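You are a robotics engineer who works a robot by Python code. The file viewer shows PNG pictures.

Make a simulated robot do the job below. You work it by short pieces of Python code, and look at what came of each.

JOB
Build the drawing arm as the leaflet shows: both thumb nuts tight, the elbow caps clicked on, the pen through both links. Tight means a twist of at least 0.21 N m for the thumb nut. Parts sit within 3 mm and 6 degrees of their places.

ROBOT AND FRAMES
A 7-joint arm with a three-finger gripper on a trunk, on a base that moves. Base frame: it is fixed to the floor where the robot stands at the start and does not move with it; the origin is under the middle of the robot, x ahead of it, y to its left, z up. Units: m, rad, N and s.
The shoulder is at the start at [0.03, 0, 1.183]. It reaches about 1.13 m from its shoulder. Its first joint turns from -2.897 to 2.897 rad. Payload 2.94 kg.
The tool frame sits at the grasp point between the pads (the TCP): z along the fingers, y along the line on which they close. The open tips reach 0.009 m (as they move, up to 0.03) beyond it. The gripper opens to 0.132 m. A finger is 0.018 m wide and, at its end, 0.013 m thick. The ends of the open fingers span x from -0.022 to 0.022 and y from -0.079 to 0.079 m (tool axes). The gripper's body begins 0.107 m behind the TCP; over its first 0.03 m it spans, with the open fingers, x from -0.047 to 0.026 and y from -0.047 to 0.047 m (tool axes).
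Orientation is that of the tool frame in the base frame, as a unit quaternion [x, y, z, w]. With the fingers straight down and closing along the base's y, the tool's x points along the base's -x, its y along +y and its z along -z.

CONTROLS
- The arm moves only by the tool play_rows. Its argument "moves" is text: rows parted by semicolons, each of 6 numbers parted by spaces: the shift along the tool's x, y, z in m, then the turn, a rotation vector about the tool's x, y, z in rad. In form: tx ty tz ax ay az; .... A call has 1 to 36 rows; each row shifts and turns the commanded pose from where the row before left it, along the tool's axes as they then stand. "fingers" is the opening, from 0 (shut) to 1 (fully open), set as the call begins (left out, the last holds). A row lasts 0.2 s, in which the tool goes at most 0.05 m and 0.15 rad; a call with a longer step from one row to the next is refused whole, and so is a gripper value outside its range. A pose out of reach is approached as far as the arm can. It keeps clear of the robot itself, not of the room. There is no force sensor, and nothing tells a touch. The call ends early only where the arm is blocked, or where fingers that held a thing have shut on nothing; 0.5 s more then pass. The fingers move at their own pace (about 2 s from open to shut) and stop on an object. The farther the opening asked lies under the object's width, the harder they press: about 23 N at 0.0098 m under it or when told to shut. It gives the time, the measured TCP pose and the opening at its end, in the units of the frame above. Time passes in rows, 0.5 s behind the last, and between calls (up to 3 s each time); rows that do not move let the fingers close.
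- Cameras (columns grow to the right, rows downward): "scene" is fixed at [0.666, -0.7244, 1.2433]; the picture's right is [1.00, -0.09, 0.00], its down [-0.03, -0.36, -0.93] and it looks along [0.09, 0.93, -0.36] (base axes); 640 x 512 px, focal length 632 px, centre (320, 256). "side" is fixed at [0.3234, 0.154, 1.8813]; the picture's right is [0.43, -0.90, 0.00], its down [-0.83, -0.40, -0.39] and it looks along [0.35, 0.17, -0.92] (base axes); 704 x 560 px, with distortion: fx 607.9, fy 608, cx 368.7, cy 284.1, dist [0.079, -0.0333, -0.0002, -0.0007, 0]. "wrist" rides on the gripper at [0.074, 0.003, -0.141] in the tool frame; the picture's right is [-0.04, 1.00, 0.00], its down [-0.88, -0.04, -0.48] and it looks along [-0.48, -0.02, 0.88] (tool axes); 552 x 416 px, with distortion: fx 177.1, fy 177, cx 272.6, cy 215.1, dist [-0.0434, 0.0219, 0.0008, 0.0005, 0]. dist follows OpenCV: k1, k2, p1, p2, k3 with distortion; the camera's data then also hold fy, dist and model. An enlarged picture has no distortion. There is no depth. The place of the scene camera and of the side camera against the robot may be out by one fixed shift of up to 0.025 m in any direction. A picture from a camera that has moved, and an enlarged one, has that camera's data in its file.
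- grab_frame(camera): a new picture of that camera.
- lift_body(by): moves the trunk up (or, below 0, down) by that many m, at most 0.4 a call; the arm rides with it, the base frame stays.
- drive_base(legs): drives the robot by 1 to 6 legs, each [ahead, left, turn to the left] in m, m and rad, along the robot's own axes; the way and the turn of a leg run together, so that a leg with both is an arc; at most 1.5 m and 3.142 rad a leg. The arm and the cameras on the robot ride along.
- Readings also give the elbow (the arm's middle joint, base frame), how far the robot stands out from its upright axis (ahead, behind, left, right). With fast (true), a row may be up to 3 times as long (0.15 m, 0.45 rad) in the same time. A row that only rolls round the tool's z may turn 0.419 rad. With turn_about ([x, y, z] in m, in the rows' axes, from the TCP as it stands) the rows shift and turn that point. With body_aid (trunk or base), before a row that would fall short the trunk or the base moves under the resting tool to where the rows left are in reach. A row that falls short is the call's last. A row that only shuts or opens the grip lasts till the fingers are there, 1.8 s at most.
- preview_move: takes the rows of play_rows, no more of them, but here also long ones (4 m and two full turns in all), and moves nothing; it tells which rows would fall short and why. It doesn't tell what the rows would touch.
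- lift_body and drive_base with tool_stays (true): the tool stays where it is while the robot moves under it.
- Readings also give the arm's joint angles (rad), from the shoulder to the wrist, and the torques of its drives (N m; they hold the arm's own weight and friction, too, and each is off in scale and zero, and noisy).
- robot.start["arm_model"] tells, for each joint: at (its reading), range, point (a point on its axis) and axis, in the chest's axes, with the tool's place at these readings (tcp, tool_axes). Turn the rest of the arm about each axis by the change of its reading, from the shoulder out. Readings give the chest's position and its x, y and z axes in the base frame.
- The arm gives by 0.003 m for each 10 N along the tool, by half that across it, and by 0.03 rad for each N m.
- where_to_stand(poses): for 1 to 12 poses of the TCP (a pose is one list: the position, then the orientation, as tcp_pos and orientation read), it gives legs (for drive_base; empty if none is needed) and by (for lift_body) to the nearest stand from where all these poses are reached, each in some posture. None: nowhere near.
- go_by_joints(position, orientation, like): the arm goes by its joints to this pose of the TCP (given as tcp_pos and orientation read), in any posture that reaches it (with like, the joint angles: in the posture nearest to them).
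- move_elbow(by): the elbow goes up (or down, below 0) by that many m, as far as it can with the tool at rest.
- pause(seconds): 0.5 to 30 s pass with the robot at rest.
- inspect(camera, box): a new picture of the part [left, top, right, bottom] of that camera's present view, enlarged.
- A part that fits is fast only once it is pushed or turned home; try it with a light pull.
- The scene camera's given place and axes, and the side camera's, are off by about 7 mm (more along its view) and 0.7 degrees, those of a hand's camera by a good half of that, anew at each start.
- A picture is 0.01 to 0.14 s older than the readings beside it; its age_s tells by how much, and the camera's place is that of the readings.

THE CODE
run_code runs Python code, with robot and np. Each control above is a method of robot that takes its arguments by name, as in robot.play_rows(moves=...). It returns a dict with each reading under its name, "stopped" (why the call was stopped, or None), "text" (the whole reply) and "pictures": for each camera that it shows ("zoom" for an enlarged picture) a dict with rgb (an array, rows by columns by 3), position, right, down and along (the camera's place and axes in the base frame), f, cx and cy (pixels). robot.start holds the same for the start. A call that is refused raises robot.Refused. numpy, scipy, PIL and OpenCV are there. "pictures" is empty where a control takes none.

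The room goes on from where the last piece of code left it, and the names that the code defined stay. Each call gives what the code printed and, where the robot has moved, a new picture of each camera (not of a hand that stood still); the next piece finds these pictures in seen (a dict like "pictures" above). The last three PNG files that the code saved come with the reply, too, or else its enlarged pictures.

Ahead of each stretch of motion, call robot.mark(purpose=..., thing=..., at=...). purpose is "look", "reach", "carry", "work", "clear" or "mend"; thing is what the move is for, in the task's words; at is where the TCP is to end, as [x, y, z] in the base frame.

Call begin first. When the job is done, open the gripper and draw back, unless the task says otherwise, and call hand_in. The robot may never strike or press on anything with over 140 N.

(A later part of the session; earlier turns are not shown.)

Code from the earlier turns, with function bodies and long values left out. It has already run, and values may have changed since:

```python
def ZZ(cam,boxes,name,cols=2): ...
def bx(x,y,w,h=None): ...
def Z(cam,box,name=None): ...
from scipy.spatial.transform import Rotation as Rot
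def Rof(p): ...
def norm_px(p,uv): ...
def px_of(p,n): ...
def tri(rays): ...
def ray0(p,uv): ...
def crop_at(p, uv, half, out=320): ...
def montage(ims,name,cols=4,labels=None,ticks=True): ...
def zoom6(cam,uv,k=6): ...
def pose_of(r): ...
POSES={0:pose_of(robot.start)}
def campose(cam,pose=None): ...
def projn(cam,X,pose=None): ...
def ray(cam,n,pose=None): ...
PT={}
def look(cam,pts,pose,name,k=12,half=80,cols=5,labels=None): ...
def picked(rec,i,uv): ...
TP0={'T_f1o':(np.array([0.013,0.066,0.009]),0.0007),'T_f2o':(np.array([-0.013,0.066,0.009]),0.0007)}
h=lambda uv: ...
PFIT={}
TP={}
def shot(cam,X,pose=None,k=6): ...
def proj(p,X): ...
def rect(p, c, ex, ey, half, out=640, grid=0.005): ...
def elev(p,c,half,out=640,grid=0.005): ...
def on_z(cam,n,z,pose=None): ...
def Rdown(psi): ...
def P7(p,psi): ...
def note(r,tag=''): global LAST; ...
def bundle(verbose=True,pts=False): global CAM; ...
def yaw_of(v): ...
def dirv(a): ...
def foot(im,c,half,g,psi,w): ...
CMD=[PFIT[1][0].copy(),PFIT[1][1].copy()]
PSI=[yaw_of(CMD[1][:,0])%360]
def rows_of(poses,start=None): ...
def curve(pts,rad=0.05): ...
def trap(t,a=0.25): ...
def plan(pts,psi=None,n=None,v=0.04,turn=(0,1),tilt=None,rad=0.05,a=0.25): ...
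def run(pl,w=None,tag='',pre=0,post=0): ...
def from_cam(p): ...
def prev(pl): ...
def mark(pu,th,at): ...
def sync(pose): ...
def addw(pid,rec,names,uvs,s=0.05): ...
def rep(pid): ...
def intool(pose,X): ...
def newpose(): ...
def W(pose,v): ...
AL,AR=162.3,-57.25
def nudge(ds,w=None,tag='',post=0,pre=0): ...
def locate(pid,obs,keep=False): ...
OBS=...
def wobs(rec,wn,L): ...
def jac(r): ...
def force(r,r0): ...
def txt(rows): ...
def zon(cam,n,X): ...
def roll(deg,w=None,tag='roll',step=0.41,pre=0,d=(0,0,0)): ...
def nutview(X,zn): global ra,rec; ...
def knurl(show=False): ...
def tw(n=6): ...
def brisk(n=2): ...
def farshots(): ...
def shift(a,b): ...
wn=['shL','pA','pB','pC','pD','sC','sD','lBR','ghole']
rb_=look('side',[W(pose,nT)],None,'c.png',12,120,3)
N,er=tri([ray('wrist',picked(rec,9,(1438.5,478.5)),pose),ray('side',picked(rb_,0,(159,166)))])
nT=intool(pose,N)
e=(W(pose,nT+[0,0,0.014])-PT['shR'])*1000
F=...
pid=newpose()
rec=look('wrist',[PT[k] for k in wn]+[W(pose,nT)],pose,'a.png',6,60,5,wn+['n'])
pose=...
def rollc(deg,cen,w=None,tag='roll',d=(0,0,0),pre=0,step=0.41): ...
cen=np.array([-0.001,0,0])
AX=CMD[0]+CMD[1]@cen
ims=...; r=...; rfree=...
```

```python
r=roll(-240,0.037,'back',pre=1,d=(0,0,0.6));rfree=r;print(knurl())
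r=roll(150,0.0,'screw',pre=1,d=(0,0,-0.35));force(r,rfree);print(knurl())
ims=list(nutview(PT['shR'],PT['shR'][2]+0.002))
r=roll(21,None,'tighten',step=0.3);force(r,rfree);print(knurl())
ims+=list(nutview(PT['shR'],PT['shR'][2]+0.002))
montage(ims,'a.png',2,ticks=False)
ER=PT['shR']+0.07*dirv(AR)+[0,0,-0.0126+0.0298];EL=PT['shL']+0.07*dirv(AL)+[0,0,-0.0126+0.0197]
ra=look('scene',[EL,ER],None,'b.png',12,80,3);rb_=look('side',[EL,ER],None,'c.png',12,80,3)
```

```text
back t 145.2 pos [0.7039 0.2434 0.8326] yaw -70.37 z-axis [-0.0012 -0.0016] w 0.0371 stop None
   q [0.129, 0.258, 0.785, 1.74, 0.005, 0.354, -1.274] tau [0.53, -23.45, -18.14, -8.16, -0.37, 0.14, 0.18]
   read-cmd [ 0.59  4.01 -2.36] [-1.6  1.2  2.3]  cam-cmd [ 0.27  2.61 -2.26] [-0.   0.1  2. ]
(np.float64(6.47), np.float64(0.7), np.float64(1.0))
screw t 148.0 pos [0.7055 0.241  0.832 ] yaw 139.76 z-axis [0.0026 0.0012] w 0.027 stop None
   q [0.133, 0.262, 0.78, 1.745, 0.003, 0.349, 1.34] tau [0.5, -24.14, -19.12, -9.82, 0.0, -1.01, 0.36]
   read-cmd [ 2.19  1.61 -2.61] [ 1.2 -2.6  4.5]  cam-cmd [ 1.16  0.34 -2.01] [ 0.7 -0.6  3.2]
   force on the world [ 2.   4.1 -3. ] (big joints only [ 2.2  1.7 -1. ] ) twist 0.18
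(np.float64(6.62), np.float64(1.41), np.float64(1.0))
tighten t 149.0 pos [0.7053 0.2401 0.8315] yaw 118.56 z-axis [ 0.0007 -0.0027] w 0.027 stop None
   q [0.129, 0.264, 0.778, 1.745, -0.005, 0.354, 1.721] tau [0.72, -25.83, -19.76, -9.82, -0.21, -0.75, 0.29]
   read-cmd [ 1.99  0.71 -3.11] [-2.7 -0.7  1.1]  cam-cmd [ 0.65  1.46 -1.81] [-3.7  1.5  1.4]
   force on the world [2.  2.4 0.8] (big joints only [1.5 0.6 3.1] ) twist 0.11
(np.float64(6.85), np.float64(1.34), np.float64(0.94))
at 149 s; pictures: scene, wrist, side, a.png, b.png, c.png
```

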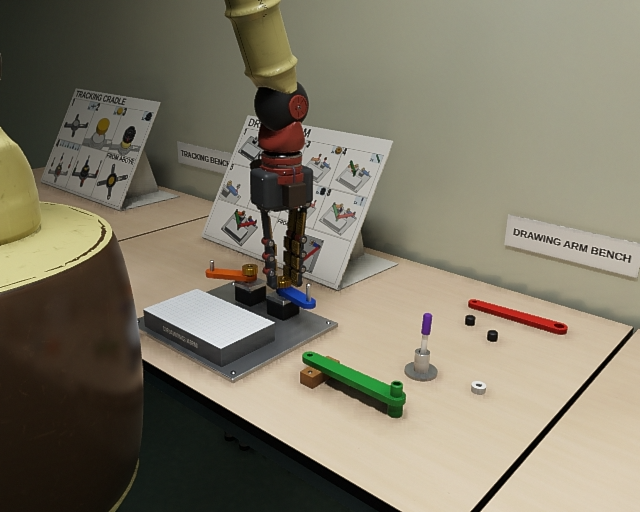

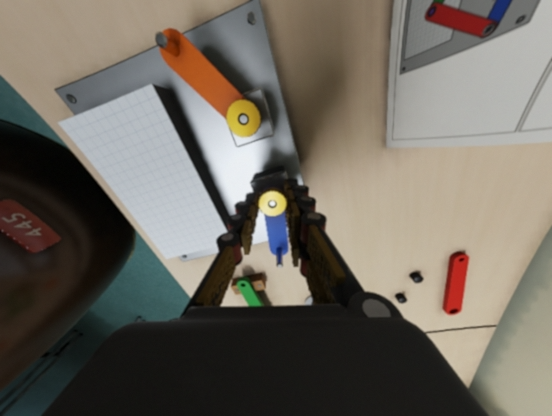

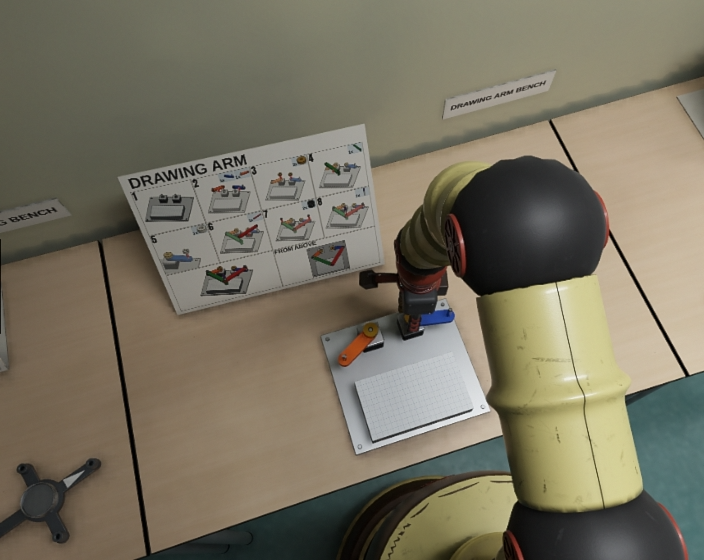

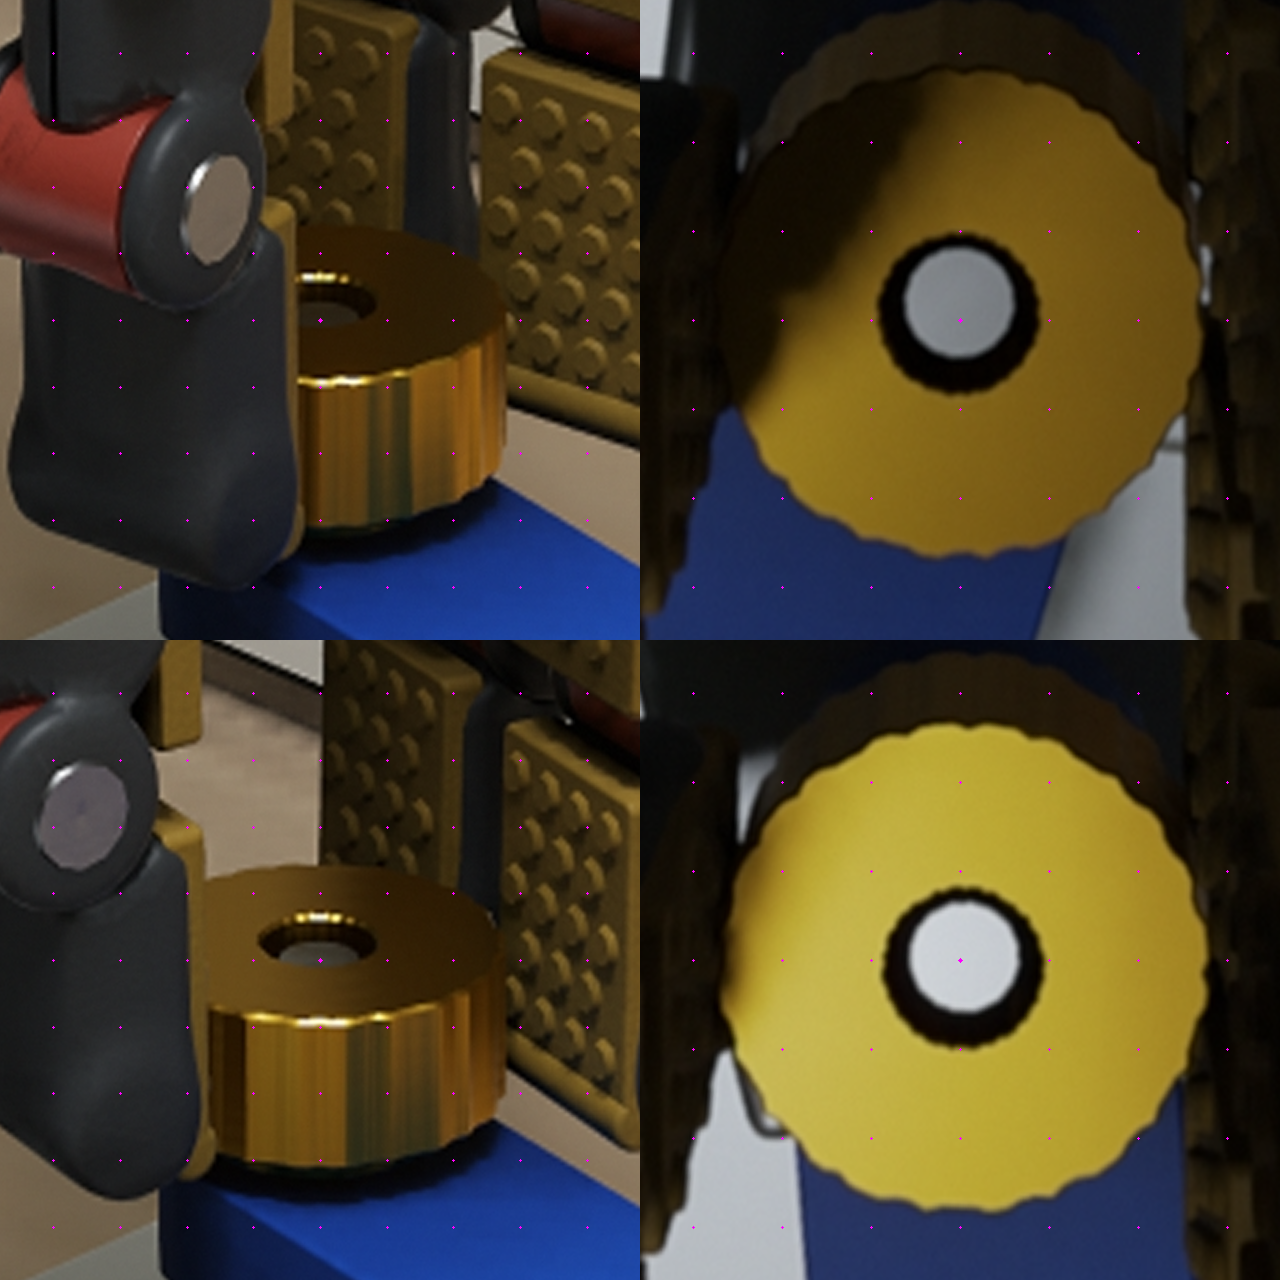

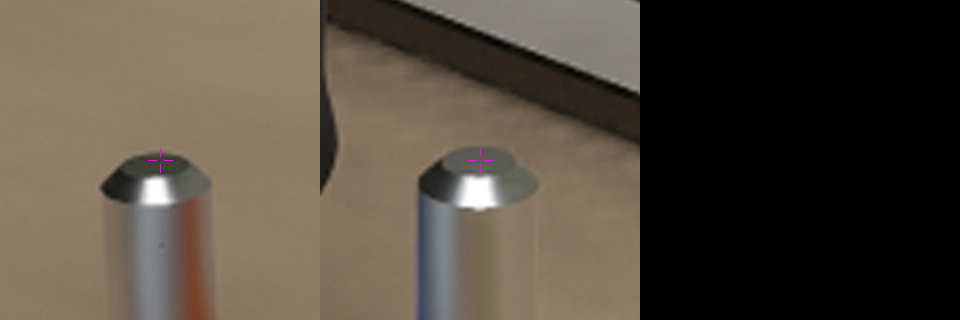

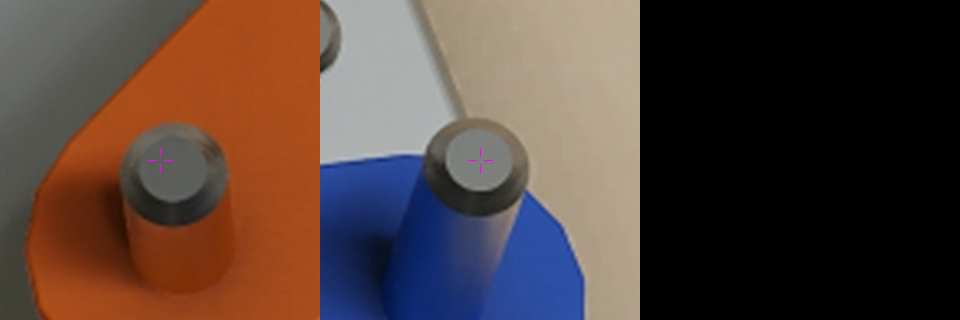

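```python
r=roll(36,None,'tighten',step=0.35);force(r,rfree);print(knurl())
ims=list(nutview(PT['shR'],PT['shR'][2]+0.002))
r=roll(21,None,'tighten',step=0.3);force(r,rfree);print(knurl())
ims+=list(nutview(PT['shR'],PT['shR'][2]+0.002))
montage(ims,'a.png',2,ticks=False)
```

```text
tighten t 150.0 pos [0.7056 0.2405 0.8319] yaw 82.78 z-axis [-0.0015 -0.0013] w 0.027 stop None
   q [0.129, 0.265, 0.775, 1.745, -0.002, 0.354, 2.342] tau [0.13, -24.79, -18.34, -9.12, 0.04, -0.8, 0.18]
   read-cmd [ 2.29  1.11 -2.71] [-1.3  1.5  4.9]  cam-cmd [ 0.67  0.12 -1.81] [-2.6  0.5  3.9]
   force on the world [ 0.9  4.  -2.5] (big joints only [0.3 1.3 0.8] ) twist 0.00
(np.float64(-3.23), np.float64(1.45), np.float64(0.99))
tighten t 151.0 pos [0.7057 0.2415 0.8321] yaw 62.01 z-axis [0.0007 0.0027] w 0.027 stop None
   q [0.131, 0.262, 0.777, 1.751, 0.003, 0.347, 2.702] tau [-0.57, -24.17, -18.58, -8.83, -0.06, 0.01, 0.36]
   read-cmd [ 2.39  2.11 -2.51] [ 2.7 -0.7  8.8]  cam-cmd [ 0.47  1.68 -0.74] [ 0.9 -1.9  4.1]
   force on the world [-1.3  2.7  0.9] (big joints only [-0.8  2.4  0.5] ) twist 0.18
(np.float64(1.95), np.float64(1.49), np.float64(1.0))
at 151 s; pictures: scene, wrist, side, a.png
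```

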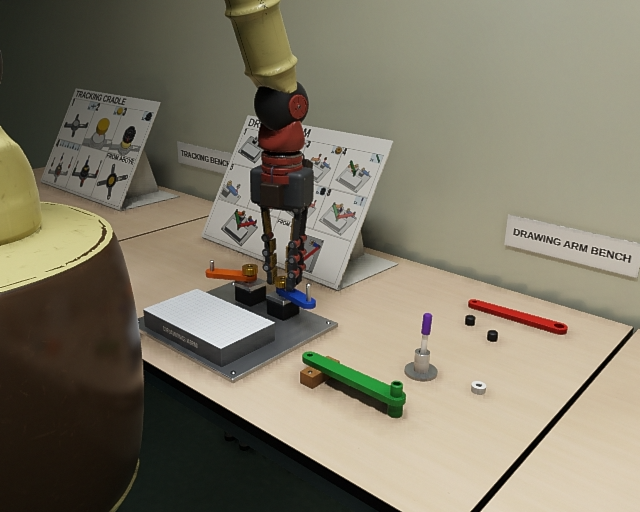

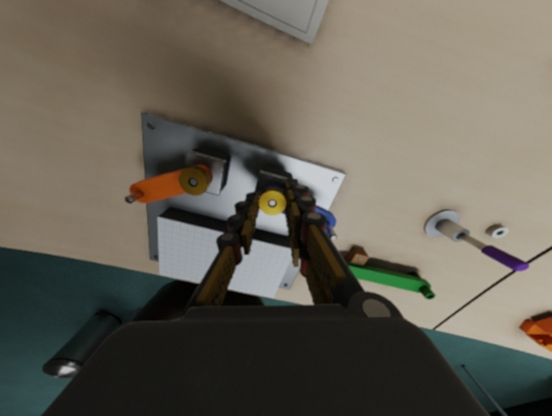

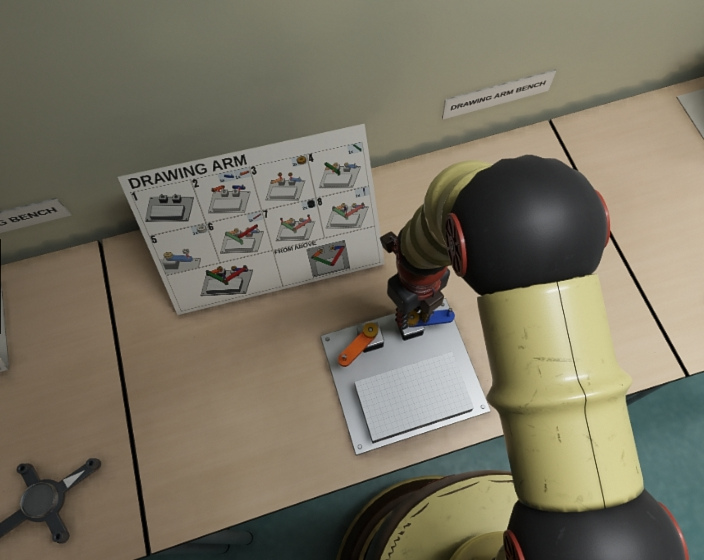

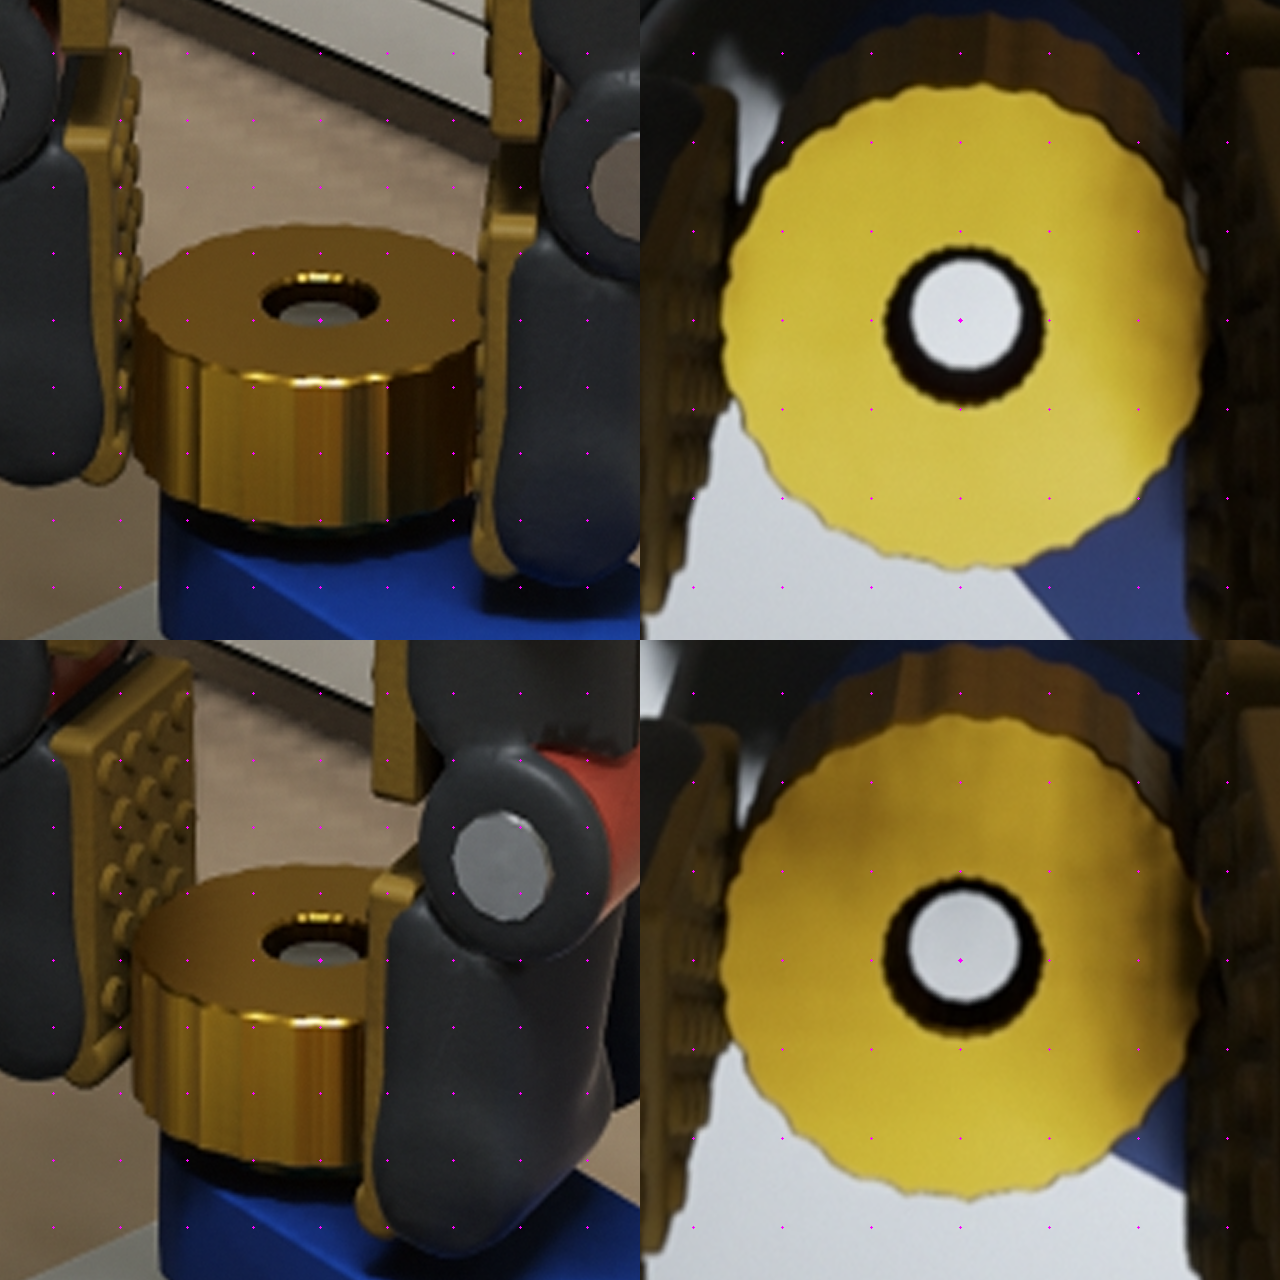

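```python
mark('clear','thumb nut',CMD[0])
r=nudge([(0,0,0)],0.040,'open')
sync((CMD[0]+np.array([0.8,1.3,-1.5])/1000,Rot.from_rotvec([0,0,0.003]).as_matrix()@CMD[1]));CH=[]
ag=yaw_of(PT['gboss']-PT['ghole']);g=PT['ghole']+0.072*dirv(ag);print(ag,g);g[2]=0.815;c=CMD[0]
mark('reach','green link',g)
r=run(plan([[c[0],c[1],0.895],[g[0],g[1],0.885],g],ag+180,turn=(0.2,0.9),rad=0.035),None,'pre-green')
pid=newpose();pose=POSES[pid]
wn=['ghole','gboss','sD','pC','pD']
rec=look('wrist',[PT[k] for k in wn],pose,'a.png',6,60,5,wn)
ra=look('scene',[EL,ER],None,'b.png',12,80,3);rb_=look('side',[EL,ER],None,'c.png',12,80,3)
```

```text
open t 151.9 pos [0.7054 0.2434 0.8331] yaw 61.75 z-axis [0. 0.] w 0.0398 stop None
   q [0.129, 0.264, 0.773, 1.747, 0.002, 0.353, 2.705] tau [0.88, -24.49, -18.11, -7.85, -0.19, -0.07, 0.17]
   read-cmd [ 2.09  4.01 -1.51] [0.  0.  4.4]  cam-cmd [ 0.4   2.51 -0.82] [-1.3  0.1  5.8]
-46.849419004959955 [0.7832 0.0096 0.7691]
pre-green t 156.0 pos [0.7832 0.0117 0.8132] yaw 132.82 z-axis [-0.0021  0.0053] w 0.0398 stop None
   q [0.679, 0.281, 0.805, 1.749, 0.017, 0.304, 0.899] tau [-0.32, -23.99, -17.78, -7.49, -0.28, 0.04, 0.23]
   read-cmd [-0.04  2.09 -1.8 ] [ 5.3  2.1 -5.8]  cam-cmd [-1.17 -0.2  -0.26] [ 4.   0.7 -4.5]
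at 156 s; pictures: scene, wrist, side, a.png, b.png, c.png
```

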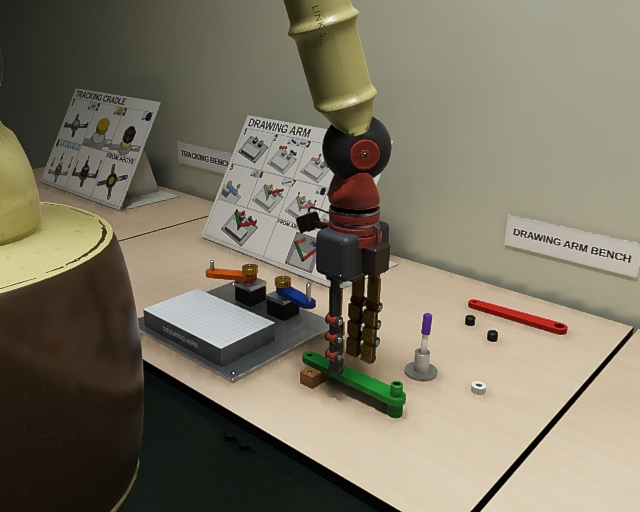

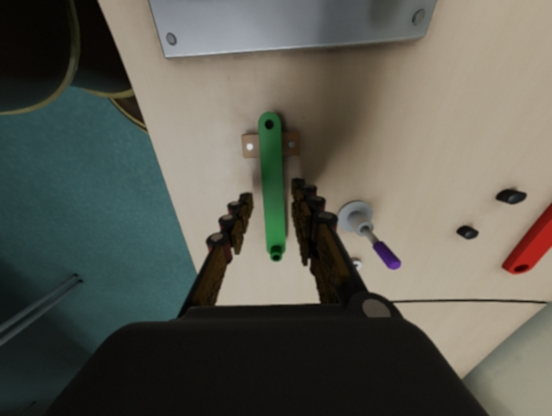

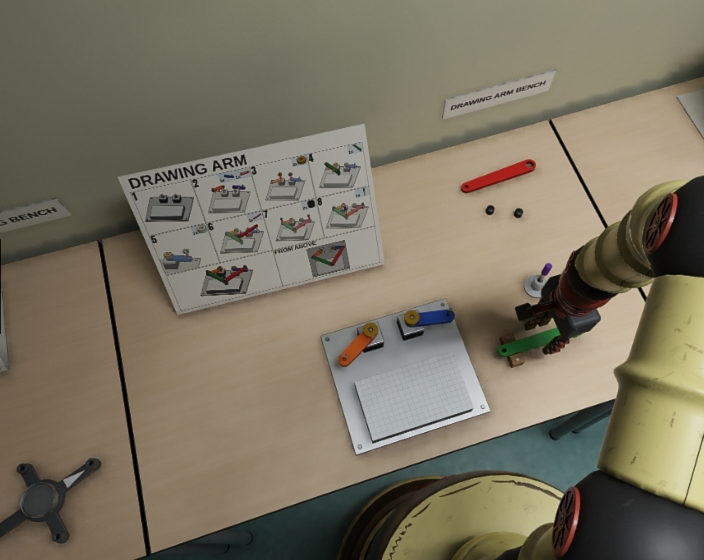

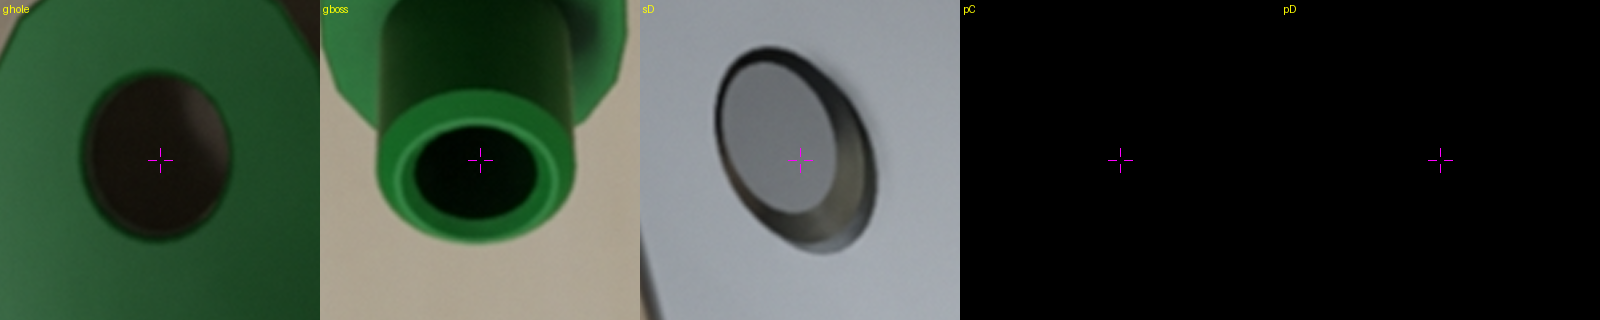

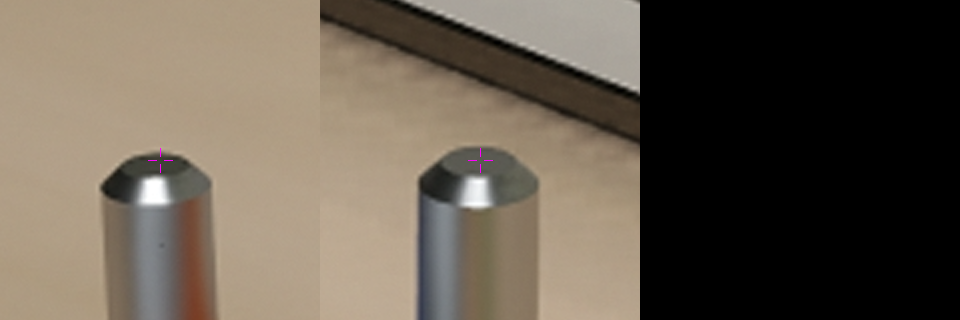

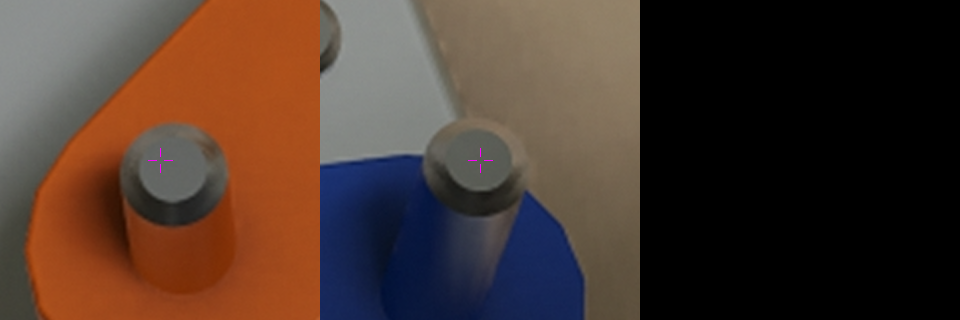

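```python
OBS+=[('scene',None,'EL',picked(ra,0,(156,164)),.08/620),('side',None,'EL',picked(rb_,0,(173,168)),.08/620),('scene',None,'ER',picked(ra,1,(479,161)),.08/620),('side',None,'ER',picked(rb_,1,(479,160)),.08/620)]
addw(pid,rec,wn,[(156.5,156.5),(476,172.5),(779,137)])
bundle(False);rep(pid);pose=PFIT[pid]
EL,ER=PT['EL'],PT['ER'];print(EL,ER,(EL-PT['shL'])*1000,(ER-PT['shR'])*1000,yaw_of(EL-PT['shL']),yaw_of(ER-PT['shR']))
def penpoint():
    d=(PT['ER']-PT['EL'])*[1,1,0];L=np.linalg.norm(d);n=np.array([d[1],-d[0],0])/L
    return PT['EL']+d/2+n*np.sqrt(0.15**2-L*L/4)
PP=penpoint();print(PP,yaw_of(PP-EL),yaw_of(PP-ER))
e=pose[0]-CMD[0];ag=yaw_of(PT['gboss']-PT['ghole']);g=PT['ghole']+0.072*dirv(ag)+[0,0,0.018]
mark('reach','green link',g)
r=run(plan([g-e],ag+180+0.76+0.2,n=4,tilt=[-0.002,0,0]),None,'down')
r=nudge([(0,0,0)],0.013,'grip')
pid=newpose();pose=POSES[pid]
wn=['ghole','gboss','sD','pen','rb']
rec=look('wrist',[PT[k] for k in wn],pose,'a.png',6,60,5,wn)
ra=look('scene',[PT['ghole'],PT['gboss']],None,'b.png',12,80,3)
```

```text
true [0.7823 0.0094 0.8131] yaw 132.96 z-axis [-0.0001  0.0037] true-cmd [-0.91 -0.21 -1.87] [ 3.7  0.1 -3.4]
[0.5827 0.3188 0.819 ] [0.7422 0.1814 0.8289] [-66.881   20.1066   7.2643] [ 37.8285 -58.8075  17.116 ] 163.26749252449656 -57.248490043794284
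[0.5927 0.1691 0.819 ] -86.17555999520052 -175.28731231268083
down t 157.2 pos [0.7824 0.0096 0.7894] yaw 133.84 z-axis [0.0034 0.0029] w 0.0398 stop None
   q [0.679, 0.33, 0.827, 1.719, 0.014, 0.26, 0.885] tau [0.59, -24.42, -17.29, -7.08, -0.2, -0.07, 0.17]
   read-cmd [-1.71 -0.22  0.26] [ 4.9 -3.4 -4.6]  cam-cmd [-1.57 -0.81 -0.99] [ 4.2 -3.5 -3.6]
grip t 158.1 pos [0.7825 0.0098 0.7896] yaw 133.84 z-axis [0.0026 0.0011] w 0.024 stop None
   q [0.679, 0.33, 0.826, 1.717, 0.014, 0.262, 0.885] tau [0.42, -24.52, -17.27, -6.89, -0.24, 0.02, 0.23]
   read-cmd [-1.61 -0.02  0.46] [ 3.1 -2.6 -4.6]  cam-cmd [-1.45 -0.71 -0.75] [ 4.2 -2.3 -3.6]
at 158 s; pictures: scene, wrist, side, a.png, b.png
```

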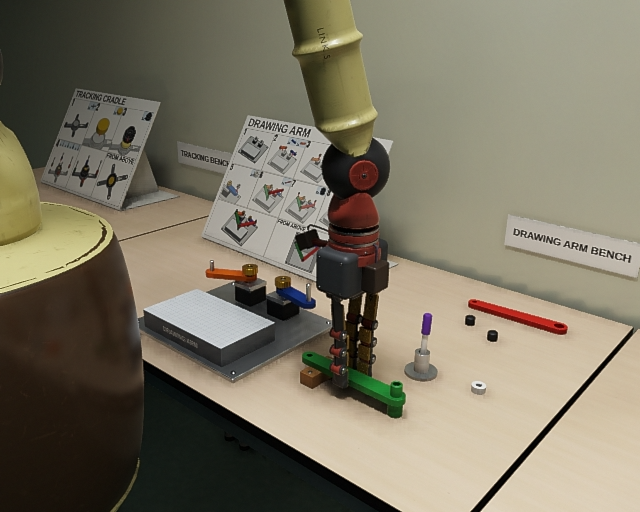

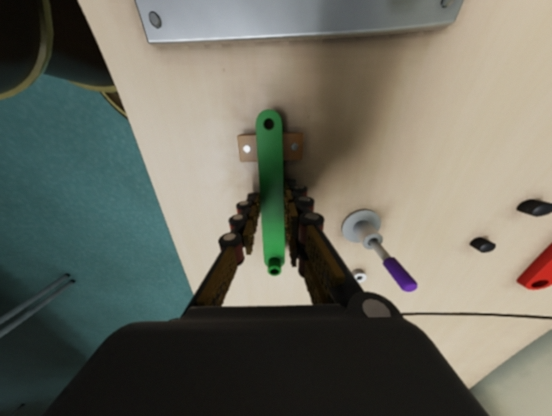

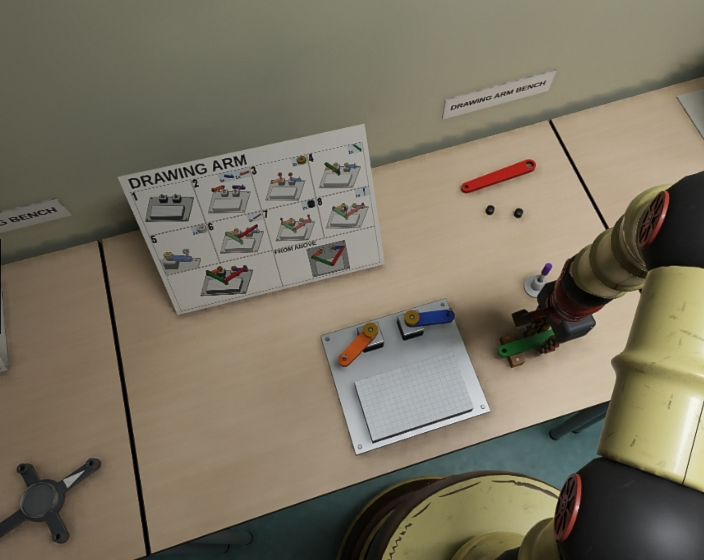

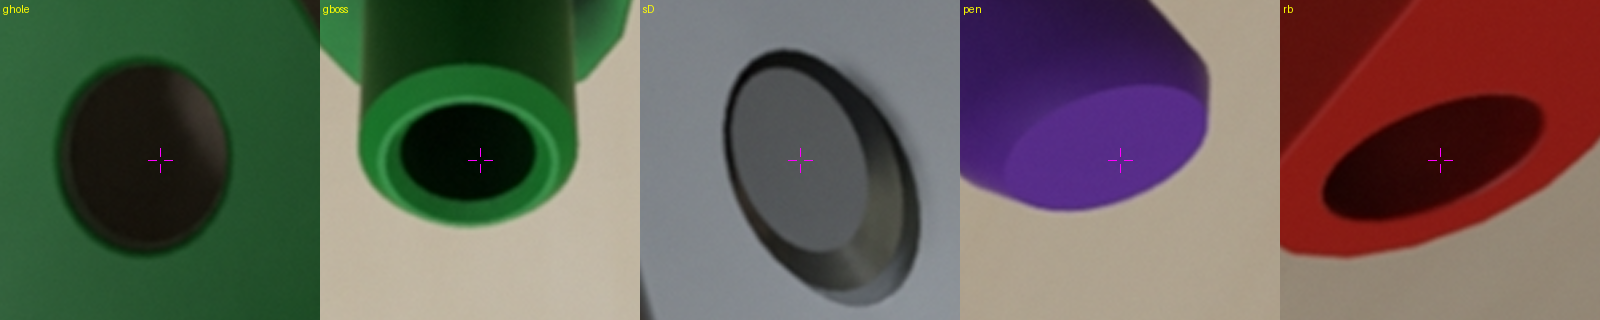

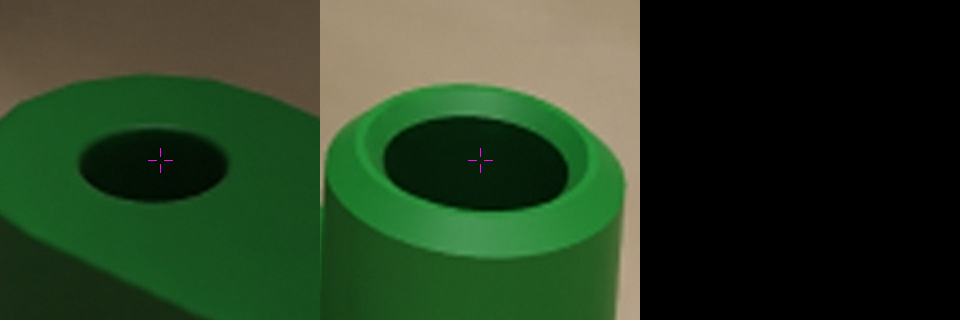

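```python
pose=locate(pid,wobs(rec,wn,[(2,(799,159),.06),(3,(1105,148),.12),(4,(1434,157.5),.1),(0,(144,157),.4),(1,(468,152),.4)]))
hT=intool(pose,tri([ray('wrist',picked(rec,0,(144,157)),pose),ray('scene',picked(ra,0,(153.5,164)))])[0])
bT=intool(pose,tri([ray('wrist',picked(rec,1,(468,152)),pose),ray('scene',picked(ra,1,(476.5,163)))])[0]);print(hT*1000,bT*1000)
def place2(hT,bT,A,B):
    # yaw and TCP so that tool point hT lies on A, and bT on the line towards B
    v=Rdown(0)@(bT-hT);psi=(yaw_of(B-A)-yaw_of(v))%360
    return psi,A-Rdown(psi)@hT
sync((CMD[0]+np.array([-0.5,-0.3,-0.5])/1000,Rot.from_rotvec([0.0015,-0.0005,-0.002]).as_matrix()@CMD[1]))
psi,tgt=place2(hT,bT,EL+[0,0,0.015],PP);print(psi,tgt);c=CMD[0]
mark('carry','green link',tgt)
pl=plan([[c[0],c[1],0.915],[tgt[0],tgt[1],0.91],tgt],psi,turn=(0.2,0.85),rad=0.04,v=0.035);prev(pl)
r=run(pl,None,'over-EL')
pid=newpose();pose=POSES[pid]
wn=['EL','ER','shL','shR','pA','pB','pC','pD']
rec=look('wrist',[PT[k] for k in wn]+[W(pose,hT),W(pose,bT)],pose,'a.png',6,60,5,wn+['h','b'])
ra=look('scene',[W(pose,hT),W(pose,bT)],None,'b.png',12,80,3)
```

```text
loc [ 0.58  0.1   0.61 -0.23  1.12  0.29] maxres 1.2
true [0.7832 0.0092 0.789 ] yaw 133.91 z-axis [0.0011 0.002 ] true-cmd [-0.86 -0.61 -0.14] [ 4.  -1.1 -3.4]
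[72.2417  0.6894 19.8204] [-77.8052  -1.1673   3.3925]
94.53337718823656 [0.5877 0.2467 0.8539]
18 rows 0.03408171524723968 0.06688575890558543
every row is in reach
over-EL t 162.9 pos [0.5874 0.2488 0.8531] yaw 94.30 z-axis [ 0.0001 -0.0028] w 0.024 stop None
   q [-0.073, 0.075, 0.827, 1.957, -0.003, 0.279, 2.342] tau [-0.01, -18.98, -17.02, -7.27, -0.35, -0.02, 0.24]
   read-cmd [-0.32  2.11 -0.76] [-2.8 -0.1 -4.1]  cam-cmd [-0.74  0.16  1.47] [-1.7 -1.  -1.5]
at 163 s; pictures: scene, wrist, side, a.png, b.png
```

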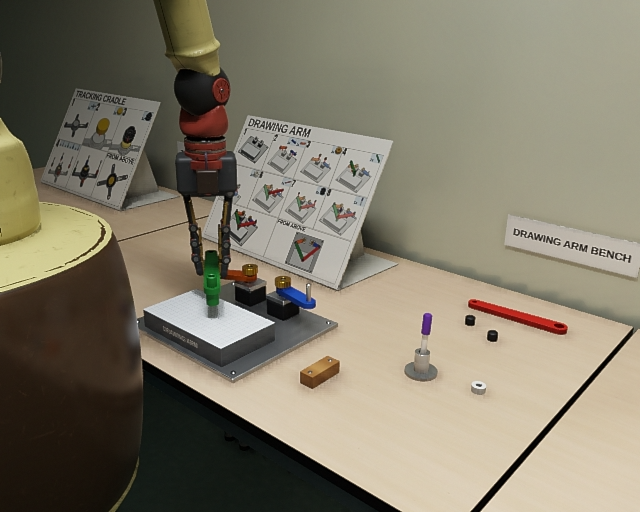

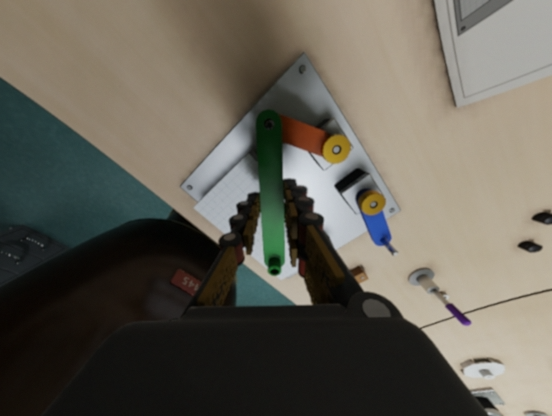

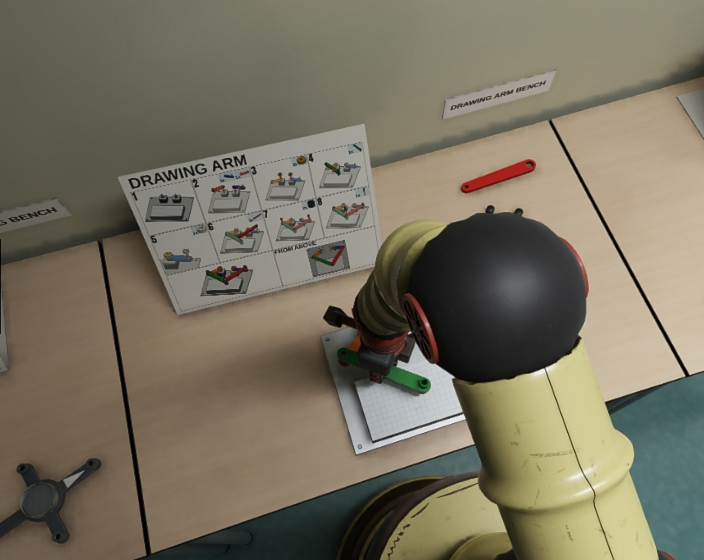

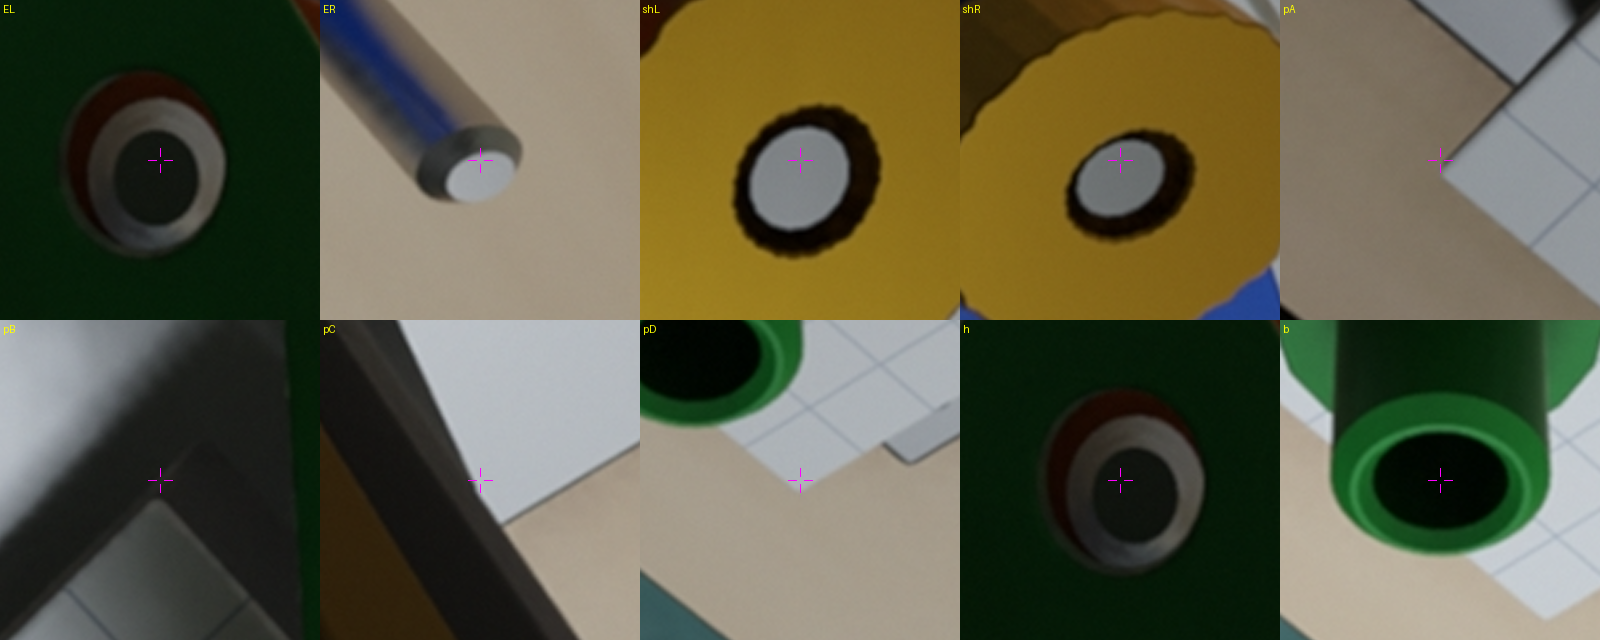

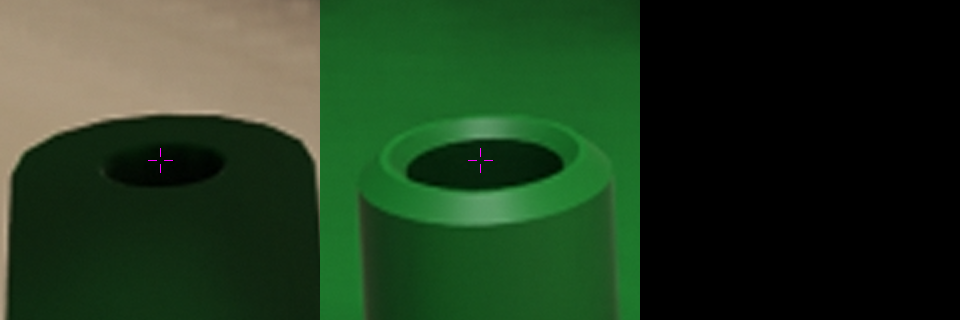

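```python
addw(pid,rec,wn,[(156,178),(480.5,177),(799.5,178),(1120,178)]);addw(pid,rec,wn,[None]*4+[(1438,173),(158,494),None,(802,495)],0.15)
TP0['T_gh']=(hT,0.0003);TP0['T_gb']=(bT,0.0003)
OBS+=[('wrist',pid,'T_gh',picked(rec,8,(1121,482)),.08/177),('wrist',pid,'T_gb',picked(rec,9,(1440.5,481)),.05/177),('scene',pid,'T_gh',picked(ra,0,(163,165)),.1/620),('scene',pid,'T_gb',picked(ra,1,(484.5,164.5)),.08/620)]
bundle(False);rep(pid);pose=PFIT[pid];hT,bT=TP['T_gh'],TP['T_gb'];EL,ER=PT['EL'],PT['ER'];PP=penpoint()
H,B=W(pose,hT),W(pose,bT);print((H-EL)*1000,(B-PP)*1000)
def align2(pose,hT,bT,A,Bt):
    H,B=W(pose,hT),W(pose,bT);dy=(yaw_of(Bt-A)-yaw_of(B-H)+180)%360-180
    Q=Rot.from_rotvec([0,0,np.radians(dy)]).as_matrix();d=A-(pose[0]+Q@(H-pose[0]));return d,dy
def slide(d,dy,zs,tag='slide',w=None):
    Q=Rot.from_rotvec([0,0,np.radians(dy)]).as_matrix()@CMD[1];c=CMD[0]+np.r_[d[:2],0]
    return run(([(c+[0,0,z/1000],Q) for z in zs],PSI[0]+dy),w,tag)
d,dy=align2(pose,hT,bT,EL,PP);print(d*1000,dy);rfree=LAST
ZC=PT['shL'][2]-0.0126
dz=(ZC+0.010-H[2])*1000;print(dz)
mark('carry','green link',CMD[0]+[d[0],d[1],dz/1000])
r=slide(d,dy,[-1.5,-4.5,-7.5,-12,-19,dz+1.5]);force(r,rfree)
pid=newpose();pose=POSES[pid]
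rec=look('wrist',[PT[k] for k in wn]+[W(pose,hT),W(pose,bT)],pose,'a.png',6,60,5,wn+['h','b'])
GB=np.r_[PP[:2],ZC+0.010+PT['gboss'][2]-PT['ghole'][2]]
ra=look('scene',[np.r_[EL[:2],ZC+0.01],GB,np.r_[PP[:2],PT['pA'][2]]],None,'b.png',12,80,3);rb_=look('side',[GB],None,'c.png',12,80,3)
```

```text
true [0.5871 0.2477 0.8546] yaw 94.46 z-axis [ 0.0004 -0.0013] true-cmd [-0.62  0.99  0.72] [-1.3 -0.4 -1.3]
[-0.3671  0.9538 15.6148] [-0.6379  1.01   32.2949]
[  0.495   -0.945  -15.6148] 0.10180944933199498
-25.460169561397628
slide t 164.4 pos [0.5878 0.2468 0.8309] yaw 95.11 z-axis [0.0028 0.0001] w 0.024 stop None
   q [-0.066, 0.119, 0.857, 1.93, 0.002, 0.232, 2.323] tau [1.06, -19.3, -15.47, -5.22, -0.51, 0.57, 0.31]
   read-cmd [-0.41  1.05  1.  ] [ 0.1 -2.8  8.2]  cam-cmd [-0.75  0.91  1.39] [-1.1 -3.   4.6]
   force on the world [ 0.4 -3.7  0.7] (big joints only [-0.5 -4.8  3.3] ) twist 0.07
at 164 s; pictures: scene, wrist, side, a.png, b.png, c.png
```

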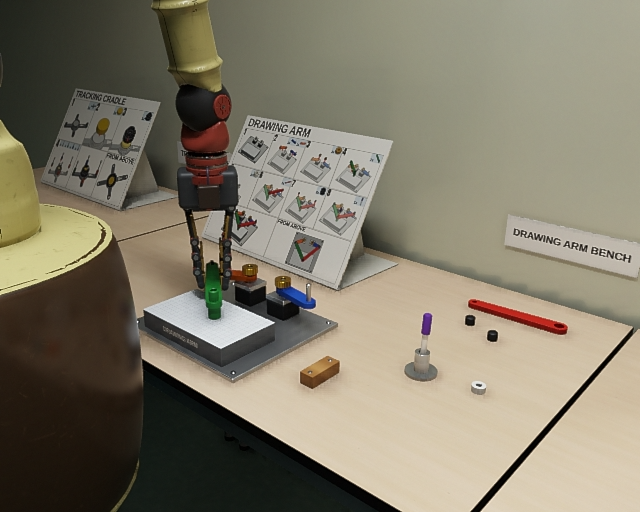

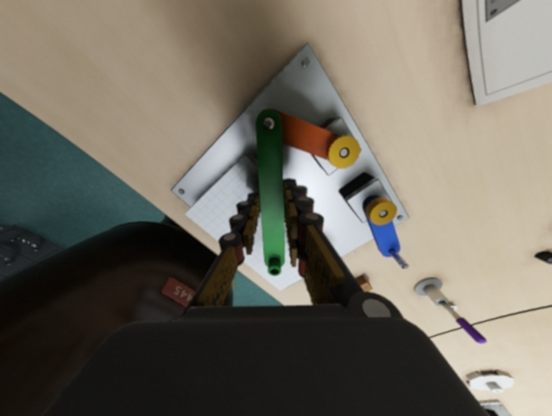

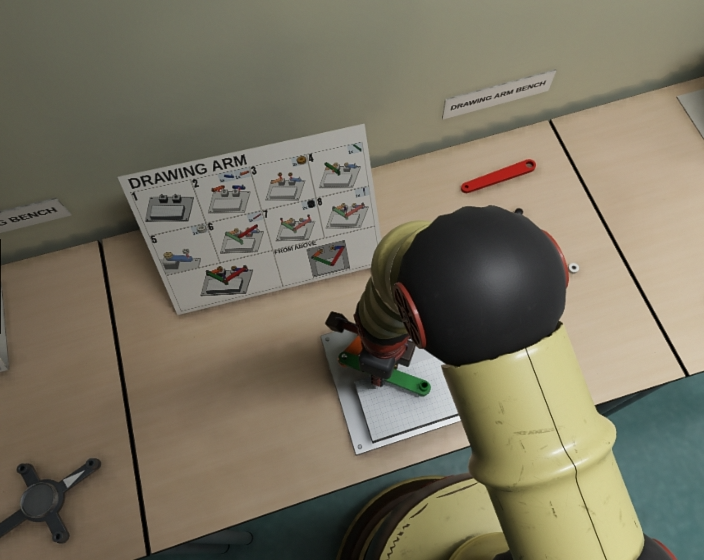

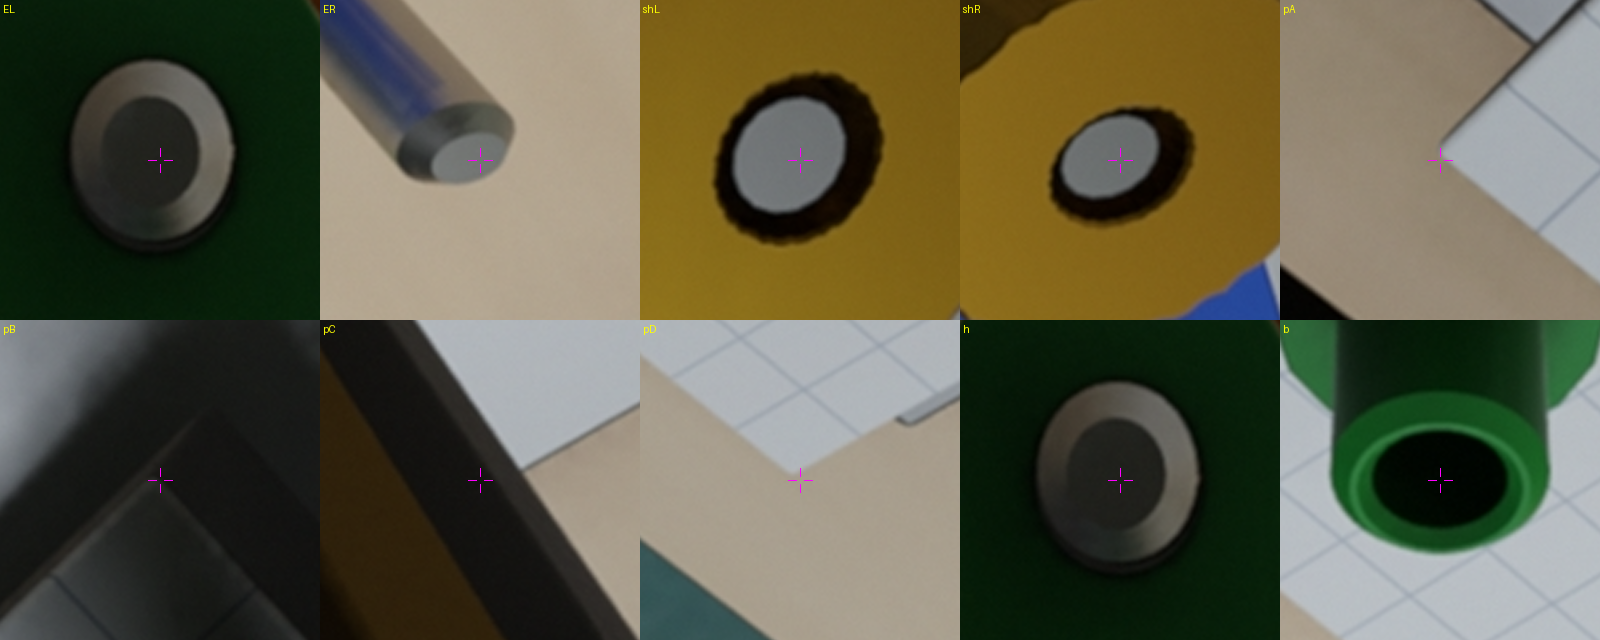

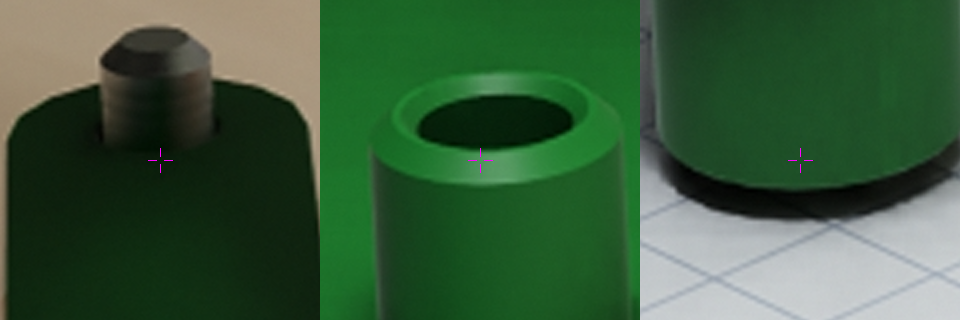

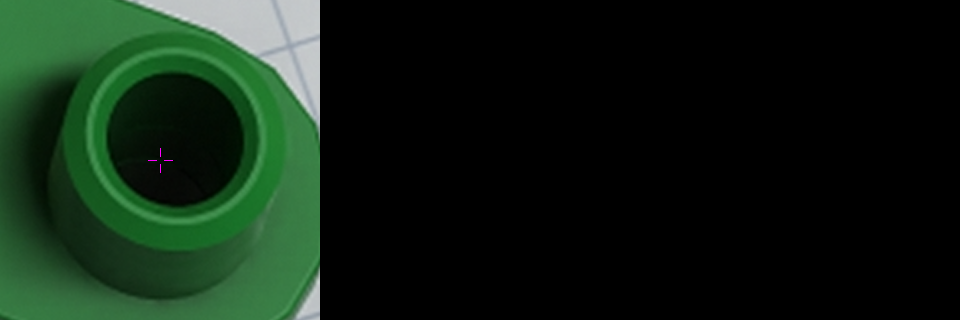

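```python
B=tri([ray('scene',picked(ra,1,(495,122.5))),ray('side',picked(rb_,0,(175.5,139.5)))])[0];print((B-GB)*1000,np.linalg.norm((B-ER)[:2]))
dy=(yaw_of(PP-EL)-yaw_of(B-EL));Q=Rot.from_rotvec([0,0,np.radians(dy)]).as_matrix();d=EL+Q@(CMD[0]-EL)-CMD[0]+[0,0.0004,0];print(dy,d)
r=slide(d,dy,[-1.2,(GB-B)[2]*1000]);force(r,rfree)
ra=look('scene',[np.r_[EL[:2],ZC+0.01],GB,np.r_[PP[:2],PT['pA'][2]]],None,'b.png',12,80,3);rb_=look('side',[GB],None,'c.png',12,80,3)
```

```text
[ 1.1194 -0.4798  2.8263] 0.14892494823990302
-0.41275990738321866 [-0.0005  0.0004  0.    ]
slide t 165.0 pos [0.5879 0.2486 0.8288] yaw 94.46 z-axis [0.0012 0.0043] w 0.024 stop None
   q [-0.065, 0.12, 0.86, 1.929, 0.012, 0.223, 2.318] tau [1.99, -17.43, -13.96, -4.35, -0.34, 0.84, 0.13]
   read-cmd [0.21 2.49 1.73] [ 4.3 -1.3  4.1]  cam-cmd [0.22 0.87 1.73] [ 4.1 -1.1  5.4]
   force on the world [ 0.1 -4.7 -2.5] (big joints only [ 1.1 -6.8 -0.9] ) twist -0.11
at 165 s; pictures: scene, wrist, side, b.png, c.png
```

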